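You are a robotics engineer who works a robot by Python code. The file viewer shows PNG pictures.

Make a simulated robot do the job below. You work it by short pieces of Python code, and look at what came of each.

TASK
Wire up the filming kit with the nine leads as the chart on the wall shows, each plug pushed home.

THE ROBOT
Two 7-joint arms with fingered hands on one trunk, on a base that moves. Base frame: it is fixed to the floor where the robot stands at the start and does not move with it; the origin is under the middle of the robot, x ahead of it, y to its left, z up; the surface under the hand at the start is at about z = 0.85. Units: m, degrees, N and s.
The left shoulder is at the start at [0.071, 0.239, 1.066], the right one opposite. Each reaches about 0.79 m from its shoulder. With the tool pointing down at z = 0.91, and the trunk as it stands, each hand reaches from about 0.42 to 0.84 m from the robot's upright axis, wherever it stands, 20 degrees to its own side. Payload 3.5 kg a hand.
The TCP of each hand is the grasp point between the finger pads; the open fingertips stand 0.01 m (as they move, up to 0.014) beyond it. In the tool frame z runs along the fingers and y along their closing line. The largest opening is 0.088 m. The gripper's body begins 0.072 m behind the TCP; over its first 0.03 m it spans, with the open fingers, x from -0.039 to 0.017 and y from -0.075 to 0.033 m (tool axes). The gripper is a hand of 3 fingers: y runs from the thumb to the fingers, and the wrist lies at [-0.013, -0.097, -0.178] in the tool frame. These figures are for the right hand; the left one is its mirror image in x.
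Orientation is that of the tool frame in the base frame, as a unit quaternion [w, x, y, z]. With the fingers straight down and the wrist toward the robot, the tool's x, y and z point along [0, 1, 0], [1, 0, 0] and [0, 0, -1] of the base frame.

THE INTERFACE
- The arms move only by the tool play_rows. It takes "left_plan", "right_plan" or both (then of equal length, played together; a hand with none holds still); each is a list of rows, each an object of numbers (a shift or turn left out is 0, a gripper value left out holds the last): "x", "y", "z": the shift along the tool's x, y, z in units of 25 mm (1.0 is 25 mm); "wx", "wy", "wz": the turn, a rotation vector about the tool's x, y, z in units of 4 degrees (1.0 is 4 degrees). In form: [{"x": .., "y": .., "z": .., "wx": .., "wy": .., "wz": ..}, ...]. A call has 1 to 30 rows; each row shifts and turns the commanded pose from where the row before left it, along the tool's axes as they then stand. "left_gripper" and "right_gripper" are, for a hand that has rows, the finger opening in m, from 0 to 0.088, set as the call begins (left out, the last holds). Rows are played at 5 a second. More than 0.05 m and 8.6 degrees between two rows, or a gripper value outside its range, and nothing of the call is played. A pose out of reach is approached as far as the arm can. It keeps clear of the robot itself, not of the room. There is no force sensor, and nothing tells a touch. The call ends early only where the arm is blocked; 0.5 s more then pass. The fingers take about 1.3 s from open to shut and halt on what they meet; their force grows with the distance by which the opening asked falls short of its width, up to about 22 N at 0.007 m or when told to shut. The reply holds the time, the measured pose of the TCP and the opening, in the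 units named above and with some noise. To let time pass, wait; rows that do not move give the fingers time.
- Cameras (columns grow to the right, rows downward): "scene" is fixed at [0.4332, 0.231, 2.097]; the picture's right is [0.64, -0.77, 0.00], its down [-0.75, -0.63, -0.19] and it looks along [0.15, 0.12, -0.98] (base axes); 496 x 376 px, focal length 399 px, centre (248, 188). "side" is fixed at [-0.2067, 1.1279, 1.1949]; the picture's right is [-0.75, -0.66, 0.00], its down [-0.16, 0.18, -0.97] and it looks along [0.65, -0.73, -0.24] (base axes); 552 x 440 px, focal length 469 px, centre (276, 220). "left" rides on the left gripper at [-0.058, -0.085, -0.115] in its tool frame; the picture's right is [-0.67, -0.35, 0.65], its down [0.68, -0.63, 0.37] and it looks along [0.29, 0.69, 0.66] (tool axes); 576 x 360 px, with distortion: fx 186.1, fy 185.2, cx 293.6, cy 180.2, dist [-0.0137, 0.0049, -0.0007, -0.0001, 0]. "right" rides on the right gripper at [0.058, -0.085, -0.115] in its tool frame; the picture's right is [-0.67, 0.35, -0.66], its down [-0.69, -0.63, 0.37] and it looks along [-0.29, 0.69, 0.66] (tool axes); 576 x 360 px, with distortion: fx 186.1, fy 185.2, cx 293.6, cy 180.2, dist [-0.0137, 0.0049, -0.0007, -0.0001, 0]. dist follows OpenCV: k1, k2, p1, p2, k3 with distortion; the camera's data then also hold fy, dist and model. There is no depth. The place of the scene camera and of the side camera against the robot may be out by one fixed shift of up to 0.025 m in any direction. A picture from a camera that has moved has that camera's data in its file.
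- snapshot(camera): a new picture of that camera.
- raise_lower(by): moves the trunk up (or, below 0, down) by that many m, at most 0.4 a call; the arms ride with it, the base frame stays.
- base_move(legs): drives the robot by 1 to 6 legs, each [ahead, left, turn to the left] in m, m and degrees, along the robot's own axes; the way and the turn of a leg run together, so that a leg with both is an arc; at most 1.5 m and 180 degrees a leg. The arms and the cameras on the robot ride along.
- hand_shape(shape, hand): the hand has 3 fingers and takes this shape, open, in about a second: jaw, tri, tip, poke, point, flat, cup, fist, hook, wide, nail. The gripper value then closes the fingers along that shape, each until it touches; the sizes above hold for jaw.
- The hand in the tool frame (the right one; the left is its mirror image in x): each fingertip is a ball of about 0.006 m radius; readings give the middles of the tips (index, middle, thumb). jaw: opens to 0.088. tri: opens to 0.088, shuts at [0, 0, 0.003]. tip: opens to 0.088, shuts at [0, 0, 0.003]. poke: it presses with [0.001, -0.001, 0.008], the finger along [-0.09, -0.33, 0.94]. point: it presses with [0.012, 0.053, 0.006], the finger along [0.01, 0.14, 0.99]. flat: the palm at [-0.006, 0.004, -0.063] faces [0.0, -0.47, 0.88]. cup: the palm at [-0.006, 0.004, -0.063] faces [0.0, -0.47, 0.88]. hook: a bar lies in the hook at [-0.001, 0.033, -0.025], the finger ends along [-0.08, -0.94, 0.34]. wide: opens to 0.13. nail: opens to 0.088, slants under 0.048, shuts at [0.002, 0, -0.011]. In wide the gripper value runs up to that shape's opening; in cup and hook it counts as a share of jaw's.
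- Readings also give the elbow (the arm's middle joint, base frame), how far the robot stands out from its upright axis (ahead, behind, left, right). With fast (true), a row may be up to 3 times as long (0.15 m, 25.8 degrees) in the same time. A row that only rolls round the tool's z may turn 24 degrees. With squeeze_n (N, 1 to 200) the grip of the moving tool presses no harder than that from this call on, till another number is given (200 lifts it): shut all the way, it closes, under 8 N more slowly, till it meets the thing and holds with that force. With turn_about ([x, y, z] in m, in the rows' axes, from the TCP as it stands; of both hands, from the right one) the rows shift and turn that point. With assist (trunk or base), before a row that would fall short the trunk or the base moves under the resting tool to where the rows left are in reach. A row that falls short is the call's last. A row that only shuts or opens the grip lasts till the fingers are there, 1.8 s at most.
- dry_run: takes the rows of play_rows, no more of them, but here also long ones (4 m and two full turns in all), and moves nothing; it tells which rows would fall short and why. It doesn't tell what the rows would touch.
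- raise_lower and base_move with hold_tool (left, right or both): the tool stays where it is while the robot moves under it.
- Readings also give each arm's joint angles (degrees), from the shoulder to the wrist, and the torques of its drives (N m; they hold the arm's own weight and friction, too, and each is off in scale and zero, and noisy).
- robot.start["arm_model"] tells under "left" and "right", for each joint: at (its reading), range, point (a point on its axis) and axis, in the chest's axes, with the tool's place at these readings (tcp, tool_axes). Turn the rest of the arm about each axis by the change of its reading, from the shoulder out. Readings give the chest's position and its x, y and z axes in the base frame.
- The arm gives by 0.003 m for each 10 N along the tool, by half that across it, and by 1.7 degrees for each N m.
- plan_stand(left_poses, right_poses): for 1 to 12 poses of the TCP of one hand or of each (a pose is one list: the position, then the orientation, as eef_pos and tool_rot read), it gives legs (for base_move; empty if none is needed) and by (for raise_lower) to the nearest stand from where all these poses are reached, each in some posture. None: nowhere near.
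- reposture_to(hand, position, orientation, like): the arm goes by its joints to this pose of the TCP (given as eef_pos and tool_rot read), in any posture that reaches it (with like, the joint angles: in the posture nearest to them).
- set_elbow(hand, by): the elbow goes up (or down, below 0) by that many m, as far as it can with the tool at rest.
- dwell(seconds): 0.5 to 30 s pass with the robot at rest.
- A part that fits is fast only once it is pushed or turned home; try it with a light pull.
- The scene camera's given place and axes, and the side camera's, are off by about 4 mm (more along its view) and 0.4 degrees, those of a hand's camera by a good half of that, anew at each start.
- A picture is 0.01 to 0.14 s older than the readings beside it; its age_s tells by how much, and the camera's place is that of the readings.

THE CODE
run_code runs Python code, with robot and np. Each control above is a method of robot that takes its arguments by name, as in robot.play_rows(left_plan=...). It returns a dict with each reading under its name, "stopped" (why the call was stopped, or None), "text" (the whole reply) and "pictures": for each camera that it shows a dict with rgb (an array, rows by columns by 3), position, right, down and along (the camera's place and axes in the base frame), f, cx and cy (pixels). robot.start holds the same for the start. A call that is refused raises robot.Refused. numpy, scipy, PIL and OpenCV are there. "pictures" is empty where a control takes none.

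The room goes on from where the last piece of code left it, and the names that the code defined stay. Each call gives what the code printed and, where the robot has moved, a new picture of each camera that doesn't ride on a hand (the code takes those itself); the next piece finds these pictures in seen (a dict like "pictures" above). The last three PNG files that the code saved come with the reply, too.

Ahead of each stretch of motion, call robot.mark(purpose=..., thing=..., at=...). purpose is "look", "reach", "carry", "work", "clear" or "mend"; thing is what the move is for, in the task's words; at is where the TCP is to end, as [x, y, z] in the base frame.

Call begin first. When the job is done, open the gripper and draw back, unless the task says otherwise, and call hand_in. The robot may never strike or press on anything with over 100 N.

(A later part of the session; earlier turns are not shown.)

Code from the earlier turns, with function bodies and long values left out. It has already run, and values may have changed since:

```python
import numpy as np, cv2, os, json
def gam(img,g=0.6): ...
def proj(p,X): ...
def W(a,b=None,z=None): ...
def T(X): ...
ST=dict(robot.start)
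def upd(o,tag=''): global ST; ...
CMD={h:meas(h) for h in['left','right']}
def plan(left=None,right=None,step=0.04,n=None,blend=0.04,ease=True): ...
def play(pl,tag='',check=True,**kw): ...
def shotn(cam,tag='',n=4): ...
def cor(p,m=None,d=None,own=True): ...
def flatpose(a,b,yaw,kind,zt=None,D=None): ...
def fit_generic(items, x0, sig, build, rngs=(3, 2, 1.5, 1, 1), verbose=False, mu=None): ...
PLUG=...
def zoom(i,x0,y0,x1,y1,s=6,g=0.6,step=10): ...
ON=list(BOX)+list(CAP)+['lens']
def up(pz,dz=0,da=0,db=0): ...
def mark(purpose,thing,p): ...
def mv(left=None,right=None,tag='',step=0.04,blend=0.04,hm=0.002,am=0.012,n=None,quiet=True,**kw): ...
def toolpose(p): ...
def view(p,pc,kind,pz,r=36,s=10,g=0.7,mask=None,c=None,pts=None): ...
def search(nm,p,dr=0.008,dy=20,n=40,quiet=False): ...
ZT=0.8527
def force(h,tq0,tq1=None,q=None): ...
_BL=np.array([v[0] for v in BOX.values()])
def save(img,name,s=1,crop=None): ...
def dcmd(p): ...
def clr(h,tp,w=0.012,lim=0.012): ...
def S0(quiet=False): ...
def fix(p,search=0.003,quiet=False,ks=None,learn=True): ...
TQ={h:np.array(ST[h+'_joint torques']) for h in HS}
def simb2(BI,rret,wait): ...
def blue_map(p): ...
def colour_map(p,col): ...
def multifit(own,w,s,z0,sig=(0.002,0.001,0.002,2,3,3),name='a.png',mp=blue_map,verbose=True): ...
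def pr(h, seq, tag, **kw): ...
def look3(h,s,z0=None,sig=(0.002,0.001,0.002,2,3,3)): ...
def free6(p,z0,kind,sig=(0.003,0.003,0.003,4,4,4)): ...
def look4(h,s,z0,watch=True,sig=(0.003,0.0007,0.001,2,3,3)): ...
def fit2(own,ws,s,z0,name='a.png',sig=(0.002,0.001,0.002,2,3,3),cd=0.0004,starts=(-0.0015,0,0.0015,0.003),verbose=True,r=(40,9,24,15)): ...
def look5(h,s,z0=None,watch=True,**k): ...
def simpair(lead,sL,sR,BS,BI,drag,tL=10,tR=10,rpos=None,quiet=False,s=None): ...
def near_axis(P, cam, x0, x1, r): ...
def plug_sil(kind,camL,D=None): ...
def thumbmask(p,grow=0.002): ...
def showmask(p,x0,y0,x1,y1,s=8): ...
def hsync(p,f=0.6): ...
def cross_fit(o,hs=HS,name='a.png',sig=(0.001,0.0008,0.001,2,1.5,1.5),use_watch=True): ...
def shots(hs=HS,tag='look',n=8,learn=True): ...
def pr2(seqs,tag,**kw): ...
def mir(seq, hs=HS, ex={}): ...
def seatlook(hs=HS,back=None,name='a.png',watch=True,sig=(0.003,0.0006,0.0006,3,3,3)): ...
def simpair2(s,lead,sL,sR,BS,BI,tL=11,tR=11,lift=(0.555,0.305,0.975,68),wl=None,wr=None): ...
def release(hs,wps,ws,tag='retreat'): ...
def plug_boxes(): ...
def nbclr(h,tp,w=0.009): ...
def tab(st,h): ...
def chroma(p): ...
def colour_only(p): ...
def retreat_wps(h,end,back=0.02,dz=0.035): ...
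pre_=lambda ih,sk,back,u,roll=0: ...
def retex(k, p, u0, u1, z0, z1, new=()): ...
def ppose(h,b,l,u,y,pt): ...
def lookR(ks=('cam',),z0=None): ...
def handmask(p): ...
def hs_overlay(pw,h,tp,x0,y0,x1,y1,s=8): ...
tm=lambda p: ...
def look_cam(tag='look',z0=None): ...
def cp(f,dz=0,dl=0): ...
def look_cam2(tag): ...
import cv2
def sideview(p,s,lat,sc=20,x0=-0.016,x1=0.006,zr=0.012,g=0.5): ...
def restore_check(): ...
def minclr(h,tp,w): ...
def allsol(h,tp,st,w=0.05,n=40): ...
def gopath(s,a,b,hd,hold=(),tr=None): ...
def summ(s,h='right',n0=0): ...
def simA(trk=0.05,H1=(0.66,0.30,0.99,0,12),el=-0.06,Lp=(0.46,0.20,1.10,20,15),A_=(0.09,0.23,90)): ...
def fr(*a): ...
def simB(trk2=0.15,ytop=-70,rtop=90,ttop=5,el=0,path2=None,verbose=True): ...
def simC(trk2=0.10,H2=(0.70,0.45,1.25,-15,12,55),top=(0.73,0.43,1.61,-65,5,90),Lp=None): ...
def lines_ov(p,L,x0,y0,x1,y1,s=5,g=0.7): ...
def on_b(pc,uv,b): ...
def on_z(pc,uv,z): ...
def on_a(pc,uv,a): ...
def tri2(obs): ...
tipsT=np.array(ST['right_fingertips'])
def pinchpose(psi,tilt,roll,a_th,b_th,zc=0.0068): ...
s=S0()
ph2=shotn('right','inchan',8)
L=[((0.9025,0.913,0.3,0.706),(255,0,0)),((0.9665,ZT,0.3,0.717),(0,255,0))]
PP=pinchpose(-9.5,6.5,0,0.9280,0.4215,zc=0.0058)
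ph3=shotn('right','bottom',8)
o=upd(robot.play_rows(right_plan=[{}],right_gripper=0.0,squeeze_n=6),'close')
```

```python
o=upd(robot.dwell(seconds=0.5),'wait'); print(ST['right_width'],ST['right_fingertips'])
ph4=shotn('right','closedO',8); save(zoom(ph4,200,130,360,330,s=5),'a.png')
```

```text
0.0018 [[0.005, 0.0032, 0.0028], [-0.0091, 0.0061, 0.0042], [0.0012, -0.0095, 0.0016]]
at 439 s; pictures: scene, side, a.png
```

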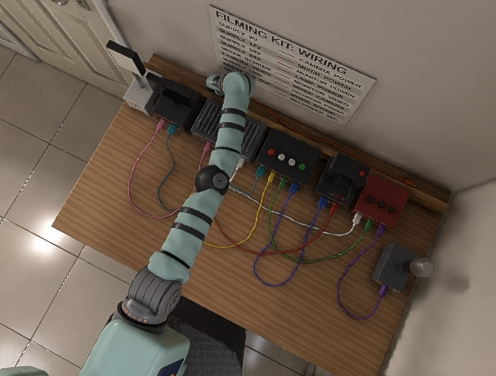

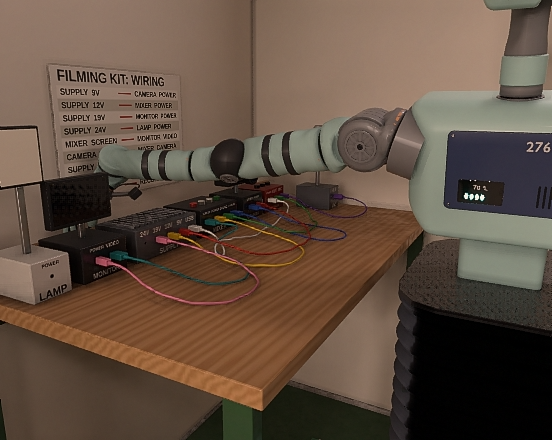

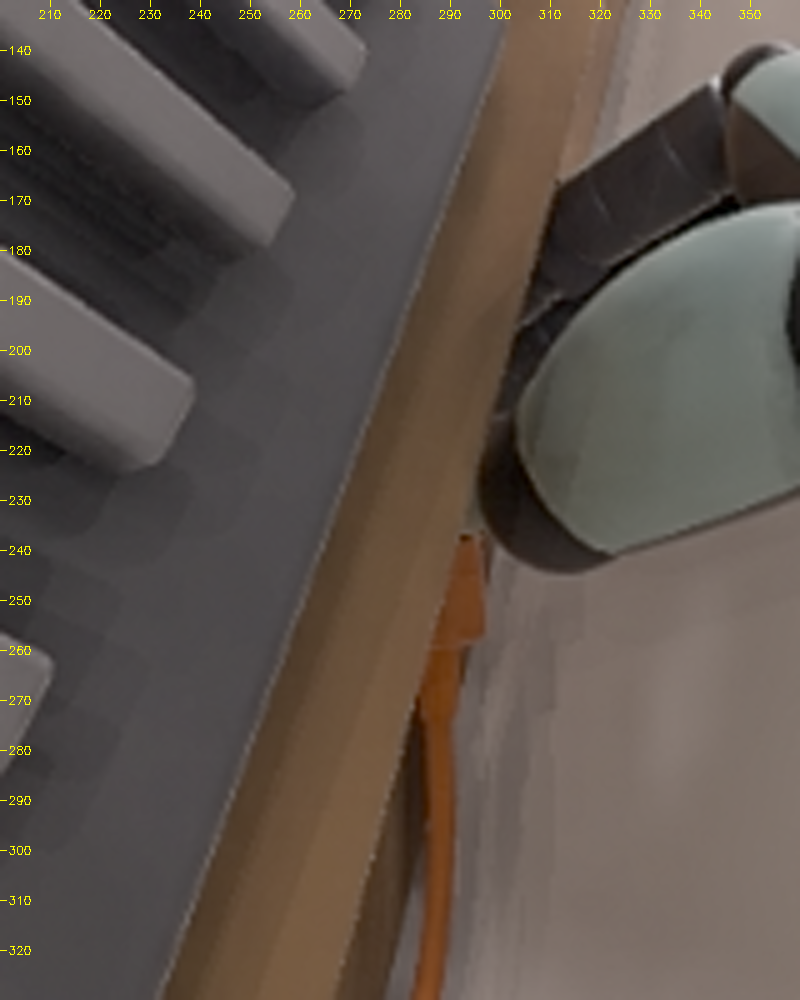

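```python
fix(ph4,ks=['lamp'],learn=False); dcmd(ph4); pc=cor(ph4); tp=toolpose(ph4)
print([np.round(T(tp[0]+tp[1]@np.array(t)),4) for t in ST['right_fingertips']])
for z in(0.859,0.865,0.875,0.885): print(z,[on_z(pc,uv,z) for uv in((296.5,257.5),(295.5,238),(288.5,264),(287.5,275),(288,300),(286,330))])
save(lines_ov(ph4,L,220,180,360,360,5),'a.png'); save(cv2.resize(gam(ph4['rgb']),None,fx=2,fy=2),'b.png')
s2=shotn('scene','o',8); save(zoom(s2,190,60,290,130,s=12),'c.png')
```

```text
fix 380 no labels seen
 tool minus cmd [-2.11  0.7   0.98] [ 0.04  0.04 -0.07]
[array([0.9265, 0.4576, 0.8597]), array([0.9409, 0.4581, 0.8599]), array([0.9279, 0.4445, 0.8614])]
0.859 [array([0.9607, 0.4304, 0.859 ]), array([0.9542, 0.4443, 0.859 ]), array([0.9539, 0.4225, 0.859 ]), array([0.9557, 0.4151, 0.859 ]), array([0.9623, 0.4002, 0.859 ]), array([0.967 , 0.3835, 0.859 ])]
0.865 [array([0.9547, 0.4278, 0.865 ]), array([0.9486, 0.4409, 0.865 ]), array([0.9483, 0.4203, 0.865 ]), array([0.95  , 0.4133, 0.865 ]), array([0.9562, 0.3992, 0.865 ]), array([0.9607, 0.3834, 0.865 ])]
0.875 [array([0.9448, 0.4234, 0.875 ]), array([0.9392, 0.4353, 0.875 ]), array([0.9389, 0.4167, 0.875 ]), array([0.9405, 0.4103, 0.875 ]), array([0.9461, 0.3976, 0.875 ]), array([0.9501, 0.3833, 0.875 ])]
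0.885 [array([0.9348, 0.4191, 0.885 ]), array([0.9298, 0.4297, 0.885 ]), array([0.9296, 0.4131, 0.885 ]), array([0.931 , 0.4074, 0.885 ]), array([0.936, 0.396, 0.885]), array([0.9396, 0.3832, 0.885 ])]
at 439 s; pictures: a.png, b.png, c.png
```

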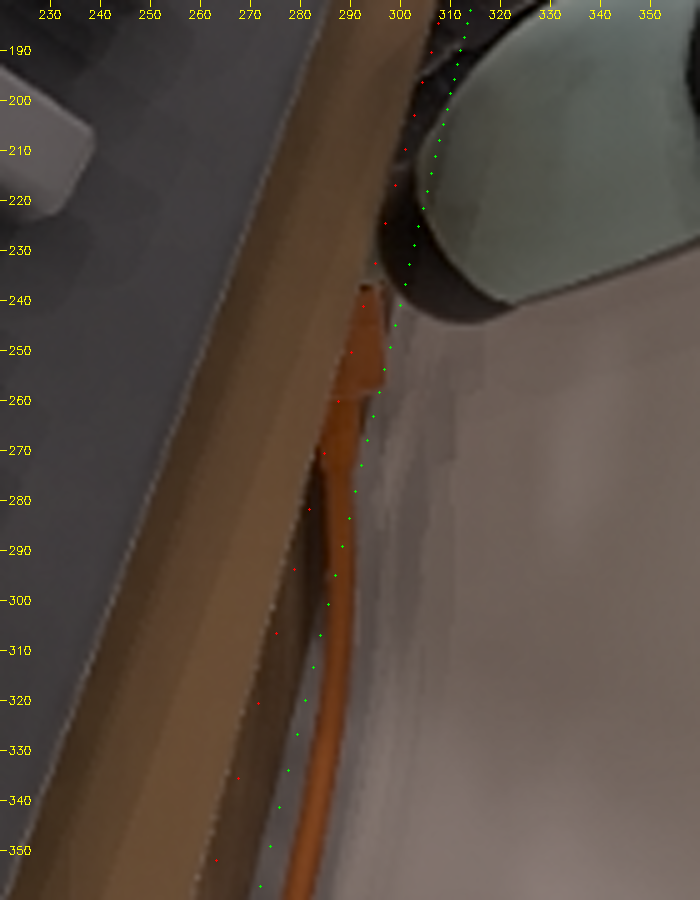

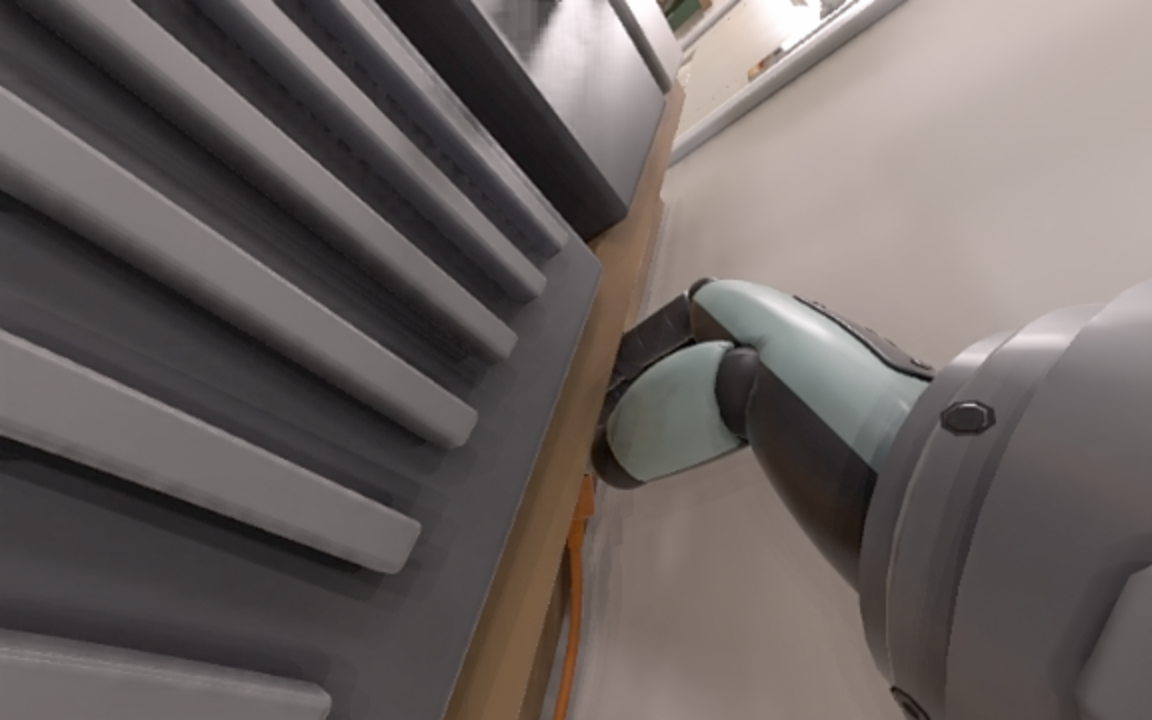

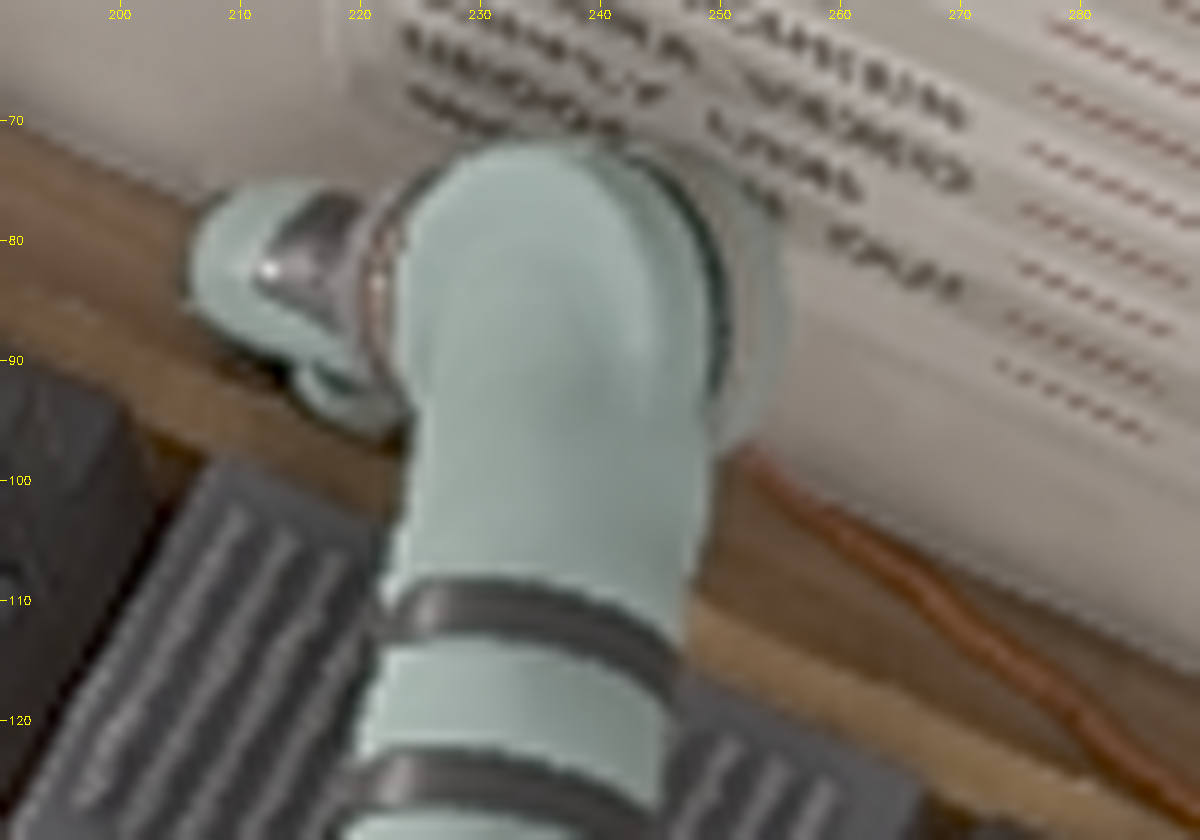

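```python
mark('carry','orange plug',up(PP,0.025)[0])
play({'right':[up(PP,0.005),up(PP,0.012),up(PP,0.019),up(PP,0.025)]},'test lift')
ph5=shotn('right','liftO',8); fix(ph5,ks=['lamp'],learn=False); dcmd(ph5); print(ST['right_fingertips'])
save(lines_ov(ph5,L,210,150,350,360,5),'a.png')
```

```text
test lift right at [0.9312 0.4549 0.8879] err mm [-1.4  1.9  0.8] deg [ 0.12  0.05 -0.06] w 0.0
 fix 382 no labels seen
 tool minus cmd [-1.84  0.6   0.78] [ 0.06  0.12 -0.1 ]
[[0.005, 0.0032, 0.0028], [-0.0093, 0.0019, 0.0032], [0.0004, -0.0051, 0.0013]]
at 440 s; pictures: scene, side, a.png
```

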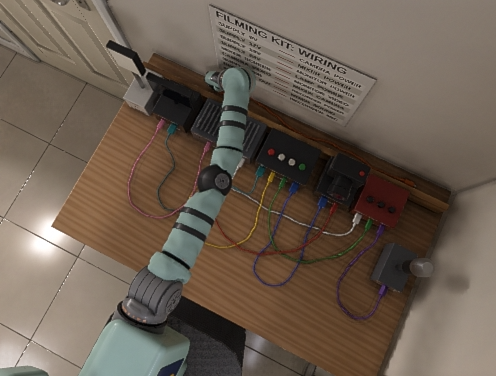

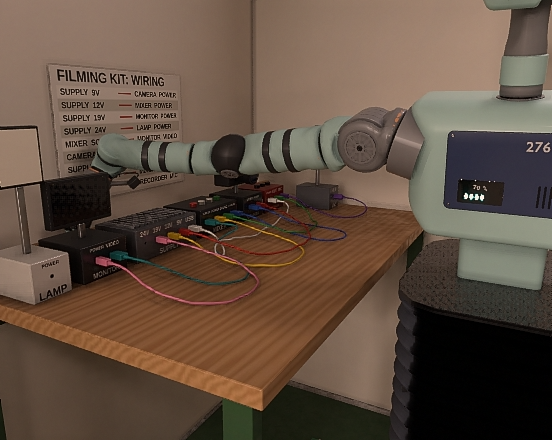

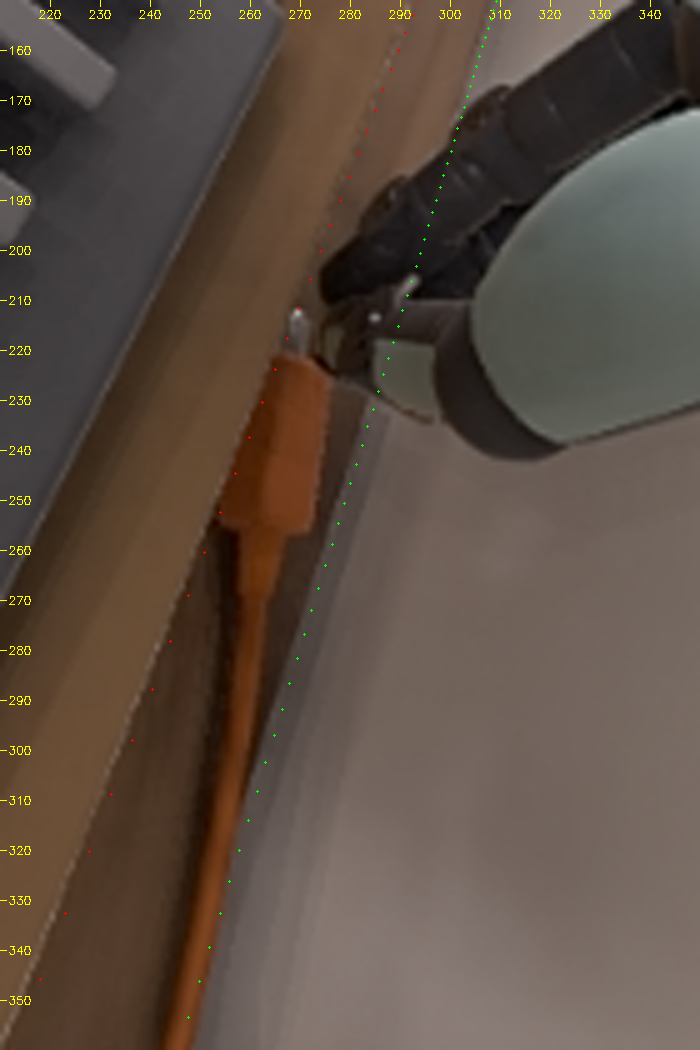

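```python
pc=cor(ph5)
mk=np.zeros((360,576),np.uint8); cv2.fillPoly(mk,[np.array([(200,150),(294,150),(274,200),(264,225),(254,250),(240,290),(200,360)])],1); cv2.fillPoly(mk,[np.array([(274,195),(274,221),(277,226),(300,240),(340,240),(340,150),(300,150)])],1)
best=[]
for x0 in([0.940,0.452,105],[0.942,0.454,110],[0.938,0.452,115],[0.944,0.455,100]):
    x,sd,med,n=fit_generic([(ph5,pc,'o',mk)],x0,(0.005,0.005,8),lambda x,key:('dc',*flatpose(*x,'dc'),None),(4,3,2,1.2,1)); best.append((med,x)); print(np.round(x,4),med,n,sd)
x=min(best,key=lambda t:t[0])[1]; PLUG['orangeL']=list(x)
save(view(ph5,pc,'dc',flatpose(*x,'dc'),45,9,mask=mk),'a.png')
print([on_z(pc,uv,ZT+0.004) for uv in((261,268),(260,280),(258,295),(254.5,315),(251,335),(245.5,358))])
print('rail edge',[on_z(pc,uv,0.913) for uv in((265,220),(252,253),(230,306))],'table edge',[on_z(pc,uv,ZT) for uv in((283,230),(270,275),(262,300))])
```

```text
[  0.9393   0.4547 103.8767] 0.0950041554336633 73 [0.0001 0.0001 0.313 ]
[  0.9378   0.4533 118.9043] 0.47972213150063336 72 [0.0002 0.0002 0.5178]
[  0.9393   0.4547 103.8969] 0.09389156314982025 73 [0.0001 0.0001 0.3127]
[  0.9393   0.4547 103.8598] 0.0956731546692071 73 [0.0001 0.0001 0.3133]
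[array([0.9502, 0.4176, 0.8567]), array([0.9531, 0.4092, 0.8567]), array([0.9559, 0.399 , 0.8567]), array([0.9587, 0.3862, 0.8567]), array([0.9612, 0.3745, 0.8567]), array([0.9625, 0.3621, 0.8567])]
rail edge [array([0.9015, 0.4259, 0.913 ]), array([0.9015, 0.4073, 0.913 ]), array([0.9009, 0.3846, 0.913 ])] table edge [array([0.9637, 0.4606, 0.8527]), array([0.9648, 0.417 , 0.8527]), array([0.9645, 0.3973, 0.8527])]
at 440 s; pictures: a.png
```

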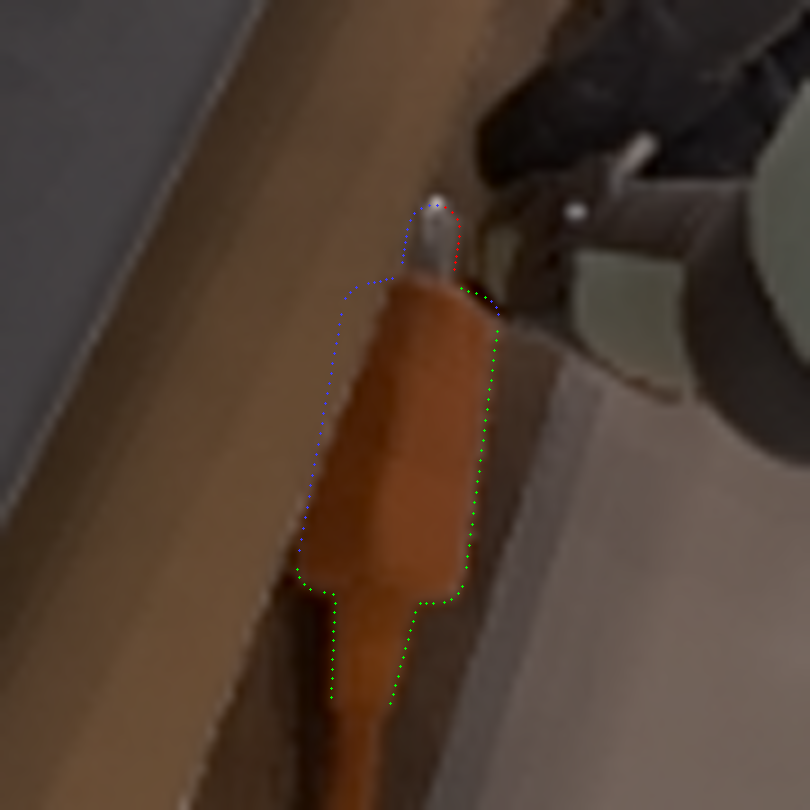

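```python
i=ON.index('bwall'); _BL[i][0]=0.9705
Fp=np.array([0.9407,0.4537]); dd=np.array([np.cos(np.radians(103.9)),np.sin(np.radians(103.9))]); nn=np.array([dd[1],-dd[0]])
tipsT=np.array([[0.0046,0.0278,0.0031],[-0.0099,0.0276,0.0036],[-0.0004,-0.0283,0.0022]])
th=Fp-0.0375*dd-0.010*nn
for psi in(-11,-13,-15,-17):
    for tilt in(10,13,16,19):
        tp_=pinchpose(psi,tilt,0,*th,zc=0.0058); X=T(tp_[0]+tipsT@tp_[1].T)
        print(psi,tilt,np.round(np.c_[(X[:,:2]-Fp)@dd,(X[:,:2]-Fp)@nn,X[:,2]-ZT]*1000,1).tolist(),[c for c in clr('right',tp_,0.043,0.008) if c[1]!='table'])
```

```text
-11 10 [[15.4, 9.3, 5.8], [9.2, 22.2, 7.8], [-37.5, -10.0, 7.6]] [('mid2', 'bwall', 3.3), ('mid3', 'bwall', 1.5), ('kn2', 'bwall', 7.6), ('flange', 'bwall', 7.3)]
-11 13 [[15.4, 9.4, 5.8], [9.2, 22.2, 8.6], [-37.5, -10.0, 7.8]] [('mid2', 'bwall', 3.9), ('mid3', 'bwall', 2.9), ('thb4', 'rail', 6.2)]
-11 16 [[15.3, 9.5, 5.8], [9.2, 22.2, 9.3], [-37.5, -10.0, 8.0]] [('mid2', 'bwall', 4.6), ('mid3', 'bwall', 4.4), ('thb4', 'rail', 3.3)]
-11 19 [[15.3, 9.6, 5.8], [9.2, 22.1, 10.0], [-37.5, -10.0, 8.3]] [('mid2', 'bwall', 5.3), ('mid3', 'bwall', 5.8), ('thb4', 'rail', 0.4)]
-13 10 [[14.7, 11.1, 5.8], [8.0, 23.9, 7.8], [-37.5, -10.0, 7.6]] [('mid2', 'bwall', 1.2), ('mid3', 'bwall', -0.8), ('kn2', 'bwall', 5.8)]
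-13 13 [[14.6, 11.2, 5.8], [8.0, 23.8, 8.6], [-37.5, -10.0, 7.8]] [('mid2', 'bwall', 1.9), ('mid3', 'bwall', 0.6), ('thb4', 'rail', 6.1)]
-13 16 [[14.6, 11.3, 5.8], [8.0, 23.8, 9.3], [-37.5, -10.0, 8.0]] [('mid2', 'bwall', 2.5), ('mid3', 'bwall', 2.0), ('thb4', 'rail', 3.2)]
-13 19 [[14.5, 11.4, 5.8], [8.1, 23.7, 10.0], [-37.5, -10.0, 8.3]] [('mid', 'bwall', 4.3), ('mid2', 'bwall', 3.2), ('mid3', 'bwall', 3.5), ('thb4', 'rail', 0.3)]
-15 10 [[13.9, 12.9, 5.8], [6.8, 25.4, 7.8], [-37.5, -10.0, 7.6]] [('mid', 'bwall', 2.2), ('mid2', 'bwall', -0.9), ('mid3', 'bwall', -3.1), ('kn2', 'bwall', 4.1)]
-15 13 [[13.9, 13.0, 5.8], [6.8, 25.4, 8.6], [-37.5, -10.0, 7.8]] [('mid', 'bwall', 2.3), ('mid2', 'bwall', -0.2), ('mid3', 'bwall', -1.7), ('kn2', 'bwall', 7.2), ('thb4', 'rail', 6.0)]
-15 16 [[13.8, 13.1, 5.8], [6.8, 25.3, 9.3], [-37.5, -10.0, 8.0]] [('mid', 'bwall', 2.4), ('mid2', 'bwall', 0.5), ('mid3', 'bwall', -0.3), ('thb4', 'rail', 3.1)]
-15 19 [[13.8, 13.2, 5.8], [6.9, 25.3, 10.0], [-37.5, -10.0, 8.3]] [('mid', 'bwall', 2.5), ('mid2', 'bwall', 1.2), ('mid3', 'bwall', 1.1), ('thb4', 'rail', 0.2)]
-17 10 [[13.1, 14.7, 5.8], [5.5, 26.9, 7.8], [-37.5, -10.0, 7.6]] [('mid', 'bwall', 0.5), ('mid2', 'bwall', -2.9), ('mid3', 'bwall', -5.4), ('kn2', 'bwall', 2.3)]
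-17 13 [[13.0, 14.8, 5.8], [5.6, 26.9, 8.6], [-37.5, -10.0, 7.8]] [('mid', 'bwall', 0.5), ('mid2', 'bwall', -2.2), ('mid3', 'bwall', -4.0), ('kn2', 'bwall', 5.4), ('thb4', 'rail', 5.9)]
-17 16 [[13.0, 14.9, 5.8], [5.6, 26.9, 9.3], [-37.5, -10.0, 8.0]] [('mid', 'bwall', 0.6), ('mid2', 'bwall', -1.5), ('mid3', 'bwall', -2.6), ('thb4', 'rail', 3.0)]
-17 19 [[12.9, 15.0, 5.8], [5.6, 26.8, 10.0], [-37.5, -10.0, 8.3]] [('mid', 'bwall', 0.7), ('mid2', 'bwall', -0.9), ('mid3', 'bwall', -1.2), ('thb4', 'rail', 0.2)]
at 440 s; pictures: none, as the robot has not moved
```

```python
PP=pinchpose(-11.5,14.5,0,*th,zc=0.0058); print(T(PP[0]))
mark('mend','orange plug',PP[0])
play({'right':[CMD['right']]+plan(None,[up(PP,0.022)],step=0.006)['right']},'over plug',right_gripper=0.043,squeeze_n=14)
ph6=shotn('right','over2',8); fix(ph6,ks=['lamp'],learn=False); dcmd(ph6); print(ST['right_fingertips'])
pc=cor(ph6); save(lines_ov(ph6,L,210,150,350,360,5),'a.png')
save(view(ph6,pc,'dc',flatpose(*Fp,103.9,'dc'),45,9),'b.png')
```

```text
[0.9447 0.4428 0.8627]
  over plug right at [0.9444 0.4435 0.8854] err mm [-0.3  0.7  0.7] deg [ 0.11  0.12 -0.11] w 0.0417
 fix 383 no labels seen
 tool minus cmd [-0.09  0.44  0.92] [ 0.07  0.16 -0.08]
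[[0.0048, 0.0274, 0.0029], [-0.0091, 0.0274, 0.0025], [0.0002, -0.0274, 0.0032]]
at 444 s; pictures: scene, side, a.png, b.png
```

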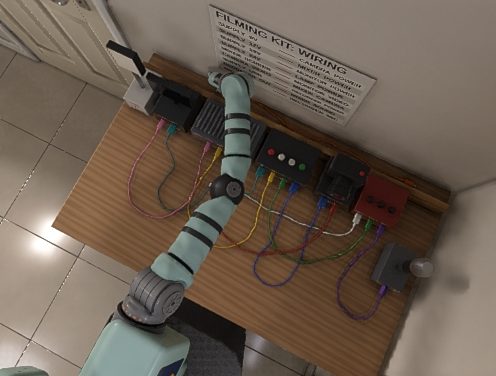

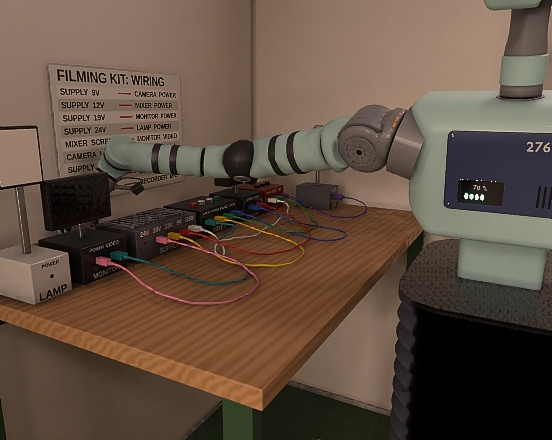

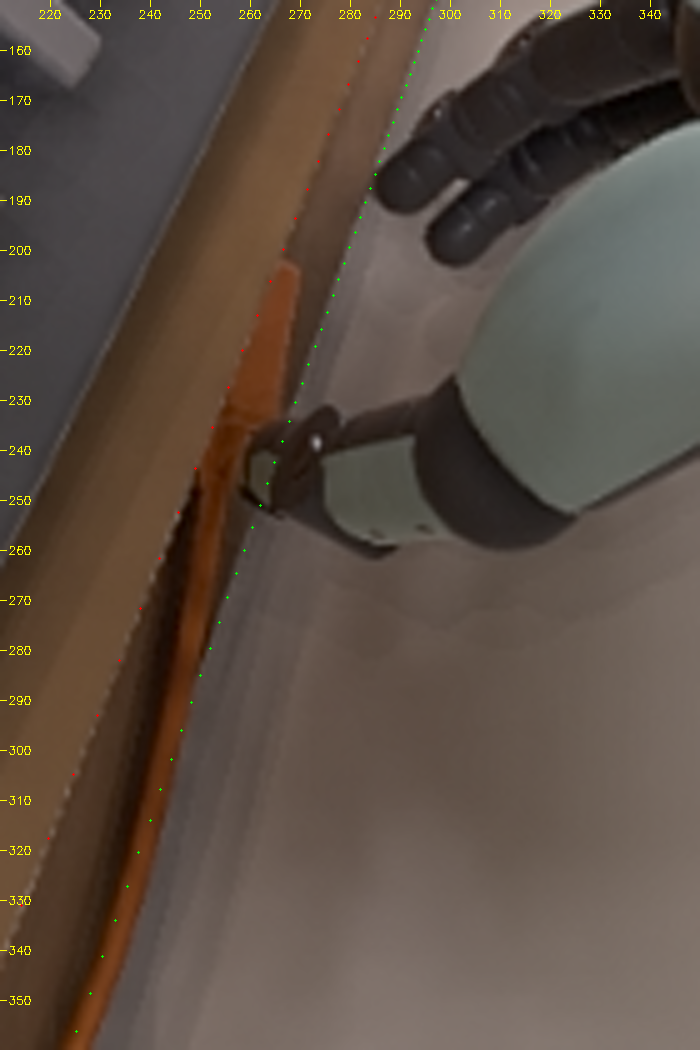

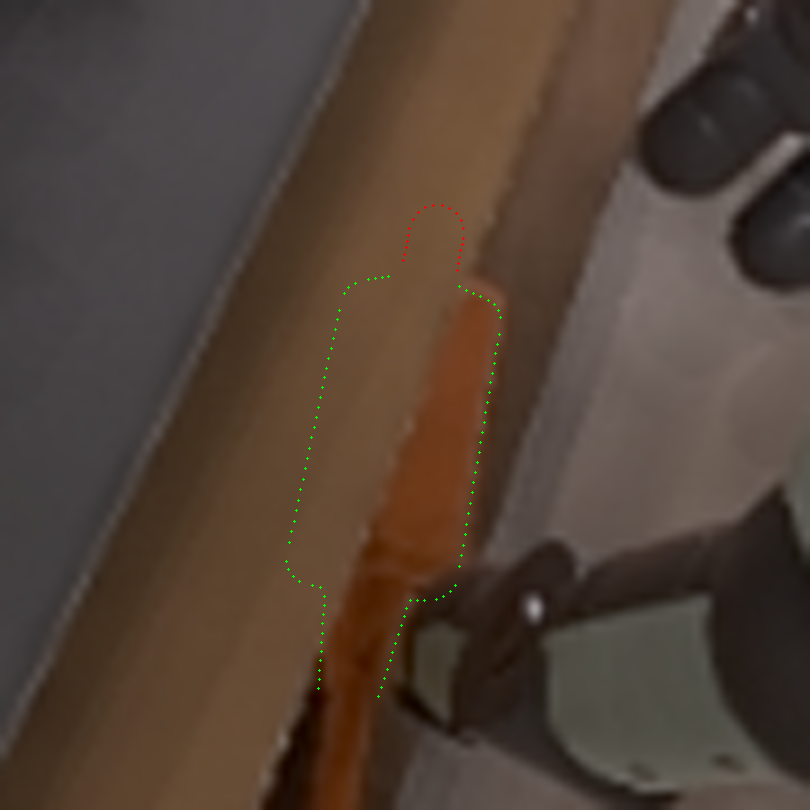

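```python
PP=up(PP,0,0,0.0005)
TQ['right']=np.array(ST['right_joint torques'])
mv(None,[PP],'down',step=0.009,hm=0.0,am=0.004)
print(force('right',TQ['right']),ST['right_fingertips'])
o=upd(robot.play_rows(right_plan=[{}],right_gripper=0.0,squeeze_n=7),'close'); print(ST['right_width'],ST['right_fingertips'],o['stopped'])
o=upd(robot.dwell(seconds=0.6),'wait'); print(ST['right_width'],ST['right_fingertips'])
ph7=shotn('right','closed2',8); save(zoom(ph7,220,170,360,360,s=5),'a.png')
```

```text
down right at [0.9439 0.4445 0.864 ] err mm [-0.8  1.2  1.3] deg [-0.    0.14 -0.12] w 0.0417
[ 1.2  0.8 -1.1] [[0.0048, 0.0274, 0.0029], [-0.0091, 0.0274, 0.0025], [0.0002, -0.0274, 0.0032]]
0.0267 [[0.0046, 0.0219, 0.0021], [-0.0088, 0.0175, 0.004], [-0.0005, -0.0224, 0.002]] None
0.0212 [[0.0046, 0.0219, 0.0021], [-0.0096, 0.0062, 0.0037], [-0.0005, -0.0224, 0.002]]
at 446 s; pictures: scene, side, a.png
```

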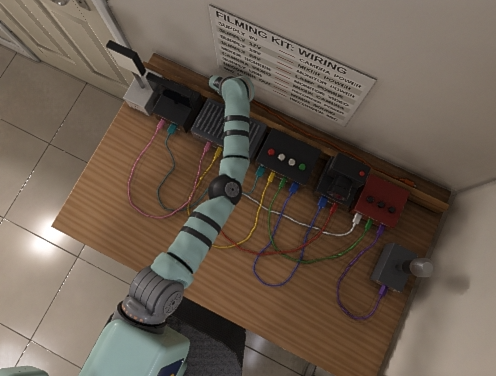

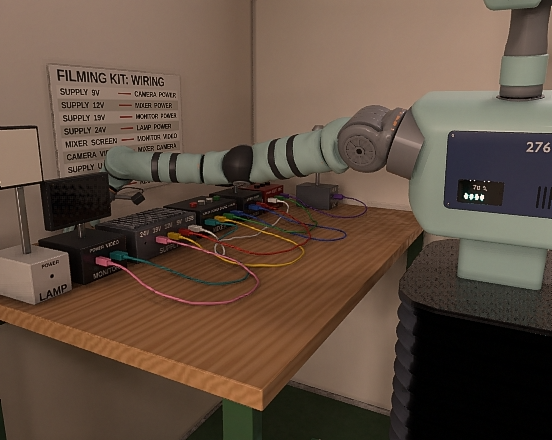

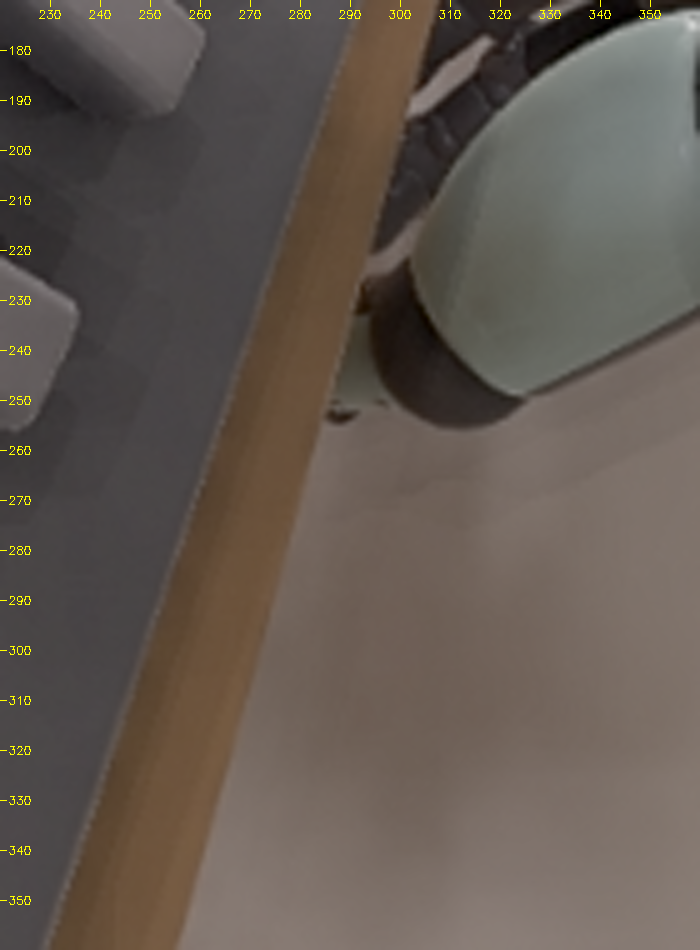

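```python
mark('carry','orange plug',up(PP,0.04)[0])
play({'right':[up(PP,0.004),up(PP,0.011),up(PP,0.020,-0.001),up(PP,0.030,-0.002),up(PP,0.040,-0.003),up(PP,0.046,-0.004)]},'lift')
ph8=shotn('right','lift2',8); print(ST['right_fingertips']); save(zoom(ph8,200,160,360,360,s=5),'a.png')
```

```text
lift right at [0.9407 0.4436 0.9094] err mm [0.  0.3 0.7] deg [-0.    0.14 -0.12] w 0.0
[[0.0049, 0.0069, 0.0039], [-0.0102, 0.0019, 0.0031], [0.0002, -0.0058, 0.0034]]
at 448 s; pictures: scene, side, a.png
```

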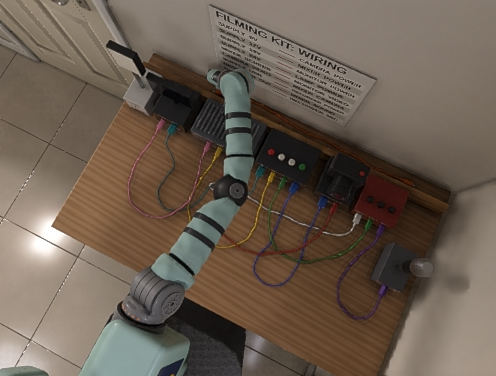

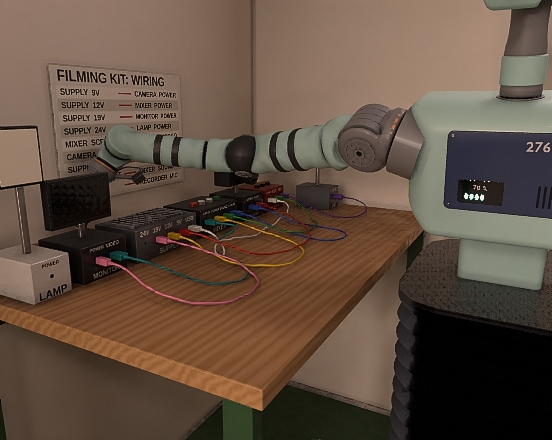

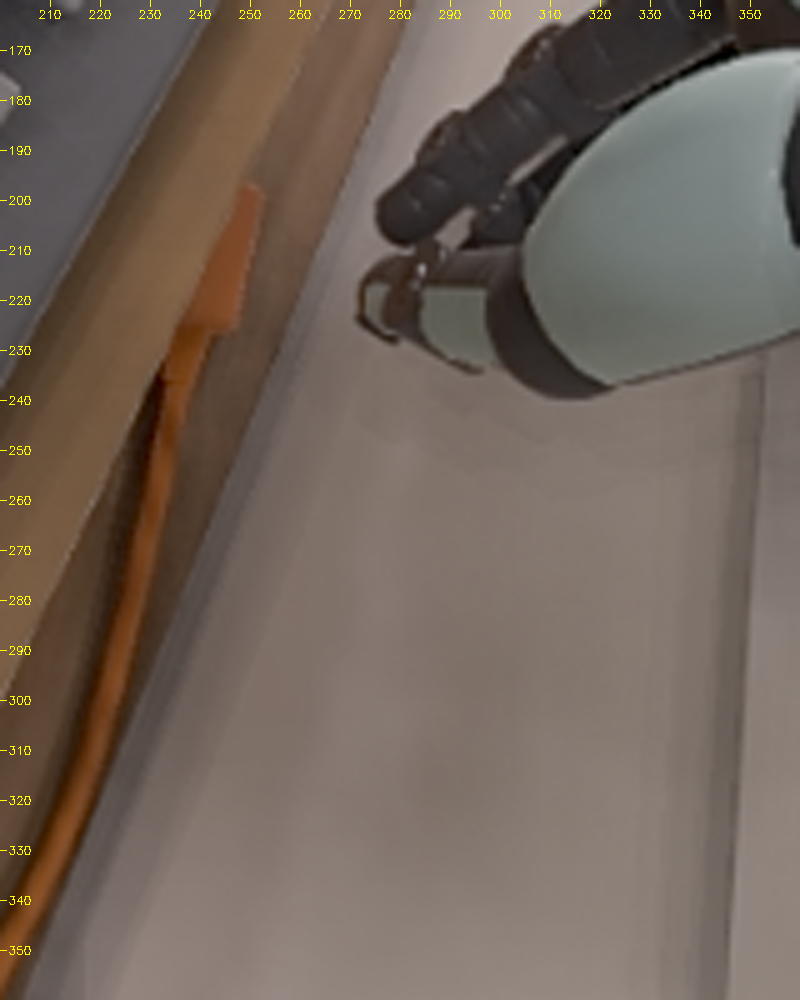

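```python
fix(ph8,ks=['lamp'],learn=False); dcmd(ph8)
def railmask(p,grow=1.5):
    pc=cor(p); E=proj(pc,np.array([W(0.9030,b,0.913) for b in np.arange(max(0.30,T(pc['position'])[1]-0.02),0.7,0.01)])); m=np.zeros((360,576),np.uint8)
    cv2.fillPoly(m,[np.round(np.vstack([E+[grow,0],[[0,0],[0,359]]])).astype(np.int32)],1); return m
def fitO(p,starts,extra=None,name='a.png'):
    pc=cor(p); mk=railmask(p)|(thumbmask(p,-0.002) if extra is None else extra); best=[]
    for x0 in starts:
        try: x,sd,med,n=fit_generic([(p,pc,'o',mk)],x0,(0.005,0.005,8),lambda x,key:('dc',*flatpose(*x,'dc'),None),(4,3,2,1.2,1))
        except Exception as ex: continue
        best.append((med,n,x)); print(np.round(x,4),round(med,2),n)
    x=min(best,key=lambda t:t[0])[2]; save(view(p,pc,'dc',flatpose(*x,'dc'),45,9,mask=mk),name); return x
x=fitO(ph8,[[0.940,0.456,100],[0.938,0.458,104],[0.942,0.459,96],[0.936,0.456,108]])
pc=cor(ph8); print([on_z(pc,uv,ZT+0.004) for uv in((235,238),(232,255),(228,275),(222,298),(214,325),(203,350))])
print('rail edge',[on_z(pc,uv,0.913) for uv in((247,198),(233,228),(210,272))],'table edge',[on_z(pc,uv,ZT) for uv in((270,192),(250,243),(225,310))])
```

```text
fix 385 no labels seen
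 tool minus cmd [-1.18  0.44  0.11] [ 0.19  0.13 -0.11]
[  0.9343   0.453  101.623 ] 0.14 32
[  0.933    0.4586 101.8414] 0.14 39
[ 0.9397  0.4533 92.2115] 0.25 31
[  0.9331   0.4583 101.7666] 0.15 39
[array([0.9422, 0.4243, 0.8567]), array([0.9467, 0.4105, 0.8567]), array([0.9511, 0.3952, 0.8567]), array([0.9545, 0.3787, 0.8567]), array([0.9572, 0.3612, 0.8567]), array([0.9565, 0.3466, 0.8567])]
rail edge [array([0.9005, 0.4314, 0.913 ]), array([0.9006, 0.4108, 0.913 ]), array([0.8995, 0.3868, 0.913 ])] table edge [array([0.9635, 0.4924, 0.8527]), array([0.9636, 0.4288, 0.8527]), array([0.965 , 0.3716, 0.8527])]
at 448 s; pictures: a.png
```

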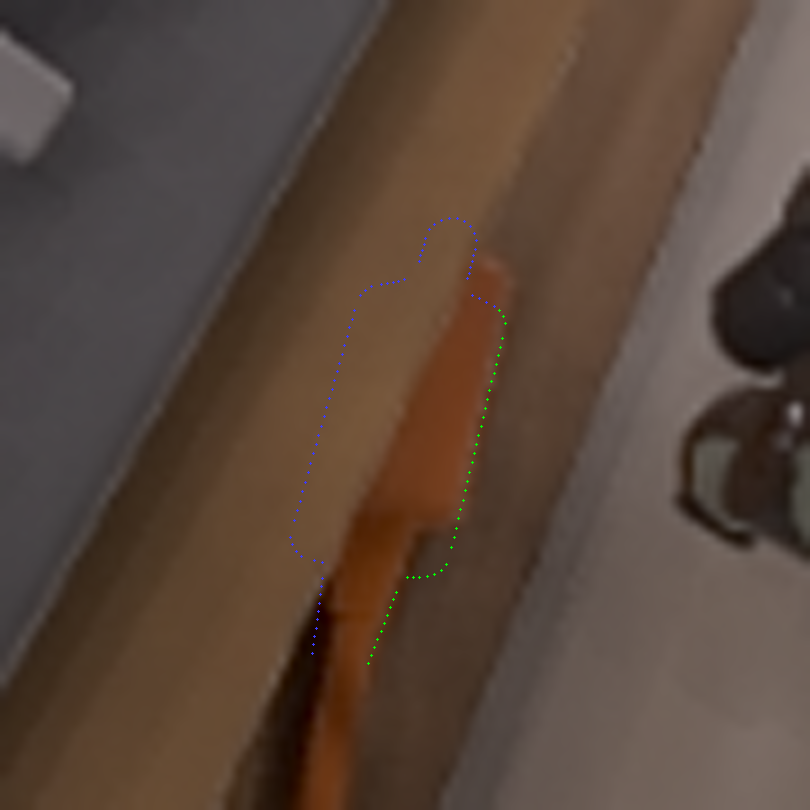

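```python
def setF(a,b,yaw):
    global Fp,dd,nn
    Fp=np.array([a,b]); dd=np.array([np.cos(np.radians(yaw)),np.sin(np.radians(yaw))]); nn=np.array([dd[1],-dd[0]])
setF(0.9346,0.4582,101.8)
tipsT=np.array([[0.0048,0.0274,0.0029],[-0.0091,0.0274,0.0025],[0.0002,-0.0274,0.0028]])
th=Fp-0.0375*dd-0.010*nn
for psi in(-13,-15,-17):
    for tilt in(6,8,10,12):
        tp_=pinchpose(psi,tilt,0,*th,zc=0.0052); X=T(tp_[0]+tipsT@tp_[1].T)
        print(psi,tilt,np.round(np.c_[(X[:,:2]-Fp)@dd,(X[:,:2]-Fp)@nn,X[:,2]-ZT]*1000,1).tolist(),[c for c in clr('right',tp_,0.043,0.008) if c[1]!='table'],round(minclr('right',tp_,0.043)[0]*1000,1))
```

```text
-13 6 [[14.2, 8.8, 5.2], [8.4, 21.4, 7.1], [-37.5, -10.0, 5.8]] [('mid2', 'bwall', 7.5), ('mid3', 'bwall', 4.5), ('thb4', 'rail', 5.7), ('flange', 'bwall', 7.1)] 4.5
-13 8 [[14.2, 8.9, 5.2], [8.4, 21.3, 7.5], [-37.5, -10.0, 5.9]] [('mid2', 'bwall', 8.0), ('mid3', 'bwall', 5.4), ('thb4', 'rail', 3.7)] 3.7
-13 10 [[14.1, 8.9, 5.2], [8.4, 21.3, 8.0], [-37.5, -10.0, 6.1]] [('mid3', 'bwall', 6.4), ('thb4', 'rail', 1.7)] 1.7
-13 12 [[14.1, 8.9, 5.2], [8.5, 21.2, 8.5], [-37.5, -10.0, 6.3]] [('mid3', 'bwall', 7.4), ('thb4', 'rail', -0.2)] -0.2
-15 6 [[13.5, 10.6, 5.2], [7.3, 22.9, 7.1], [-37.5, -10.0, 5.8]] [('mid2', 'bwall', 5.5), ('mid3', 'bwall', 2.2), ('kn2', 'bwall', 7.2), ('thb4', 'rail', 5.5), ('flange', 'bwall', 7.9)] 2.2
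-15 8 [[13.5, 10.7, 5.2], [7.3, 22.9, 7.5], [-37.5, -10.0, 5.9]] [('mid2', 'bwall', 6.0), ('mid3', 'bwall', 3.2), ('thb4', 'rail', 3.5)] 3.2
-15 10 [[13.4, 10.7, 5.2], [7.3, 22.8, 8.0], [-37.5, -10.0, 6.1]] [('mid2', 'bwall', 6.4), ('mid3', 'bwall', 4.1), ('thb4', 'rail', 1.6)] 1.6
-15 12 [[13.4, 10.7, 5.2], [7.3, 22.8, 8.5], [-37.5, -10.0, 6.3]] [('mid2', 'bwall', 6.9), ('mid3', 'bwall', 5.1), ('thb4', 'rail', -0.4)] -0.4
-17 6 [[12.7, 12.4, 5.2], [6.1, 24.5, 7.1], [-37.5, -10.0, 5.8]] [('mid2', 'bwall', 3.6), ('mid3', 'bwall', 0.0), ('kn2', 'bwall', 5.5), ('thb4', 'rail', 5.3)] 0.0
-17 8 [[12.7, 12.4, 5.2], [6.1, 24.4, 7.5], [-37.5, -10.0, 5.9]] [('mid2', 'bwall', 4.0), ('mid3', 'bwall', 1.0), ('kn2', 'bwall', 7.6), ('thb4', 'rail', 3.3)] 1.0
-17 10 [[12.7, 12.4, 5.2], [6.1, 24.4, 8.0], [-37.5, -10.0, 6.1]] [('mid2', 'bwall', 4.5), ('mid3', 'bwall', 1.9), ('thb4', 'rail', 1.4)] 1.4
-17 12 [[12.7, 12.5, 5.2], [6.2, 24.3, 8.5], [-37.5, -10.0, 6.3]] [('mid2', 'bwall', 4.9), ('mid3', 'bwall', 2.9), ('thb4', 'rail', -0.5)] -0.5
at 448 s; pictures: none, as the robot has not moved
```

```python
PP=pinchpose(-14,8,0,*th,zc=0.0052); print(T(PP[0]))
mark('mend','orange plug',PP[0])
play({'right':[CMD['right']]+plan(None,[up(PP,0.024)],step=0.008)['right']},'over plug',right_gripper=0.043,squeeze_n=14)
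ph9=shotn('right','over3',8); fix(ph9,ks=['lamp'],learn=False); dcmd(ph9); print(ST['right_fingertips'])
x=fitO(ph9,[[0.9346,0.4582,102],[0.9346,0.460,100],[0.936,0.457,104]]); pc=cor(ph9); print(T(toolpose(ph9)[0]))
save(lines_ov(ph9,L,210,150,350,360,5),'b.png')
```

```text
[0.9389 0.4461 0.8614]
  over plug right at [0.9389 0.4471 0.8858] err mm [-0.   1.   0.4] deg [ 0.01 -0.03  0.07] w 0.0406
 fix 386 no labels seen
 tool minus cmd [-0.52  0.15  0.23] [0.15 0.16 0.15]
[[0.0052, 0.0266, 0.0037], [-0.0104, 0.0274, 0.0031], [0.0, -0.028, 0.0036]]
[  0.9337   0.4601 103.0825] 0.13 33
[  0.933    0.4631 102.9654] 0.11 37
[  0.9337   0.4583 104.997 ] 0.14 30
[0.9384 0.4462 0.8857]
at 451 s; pictures: scene, side, a.png, b.png
```

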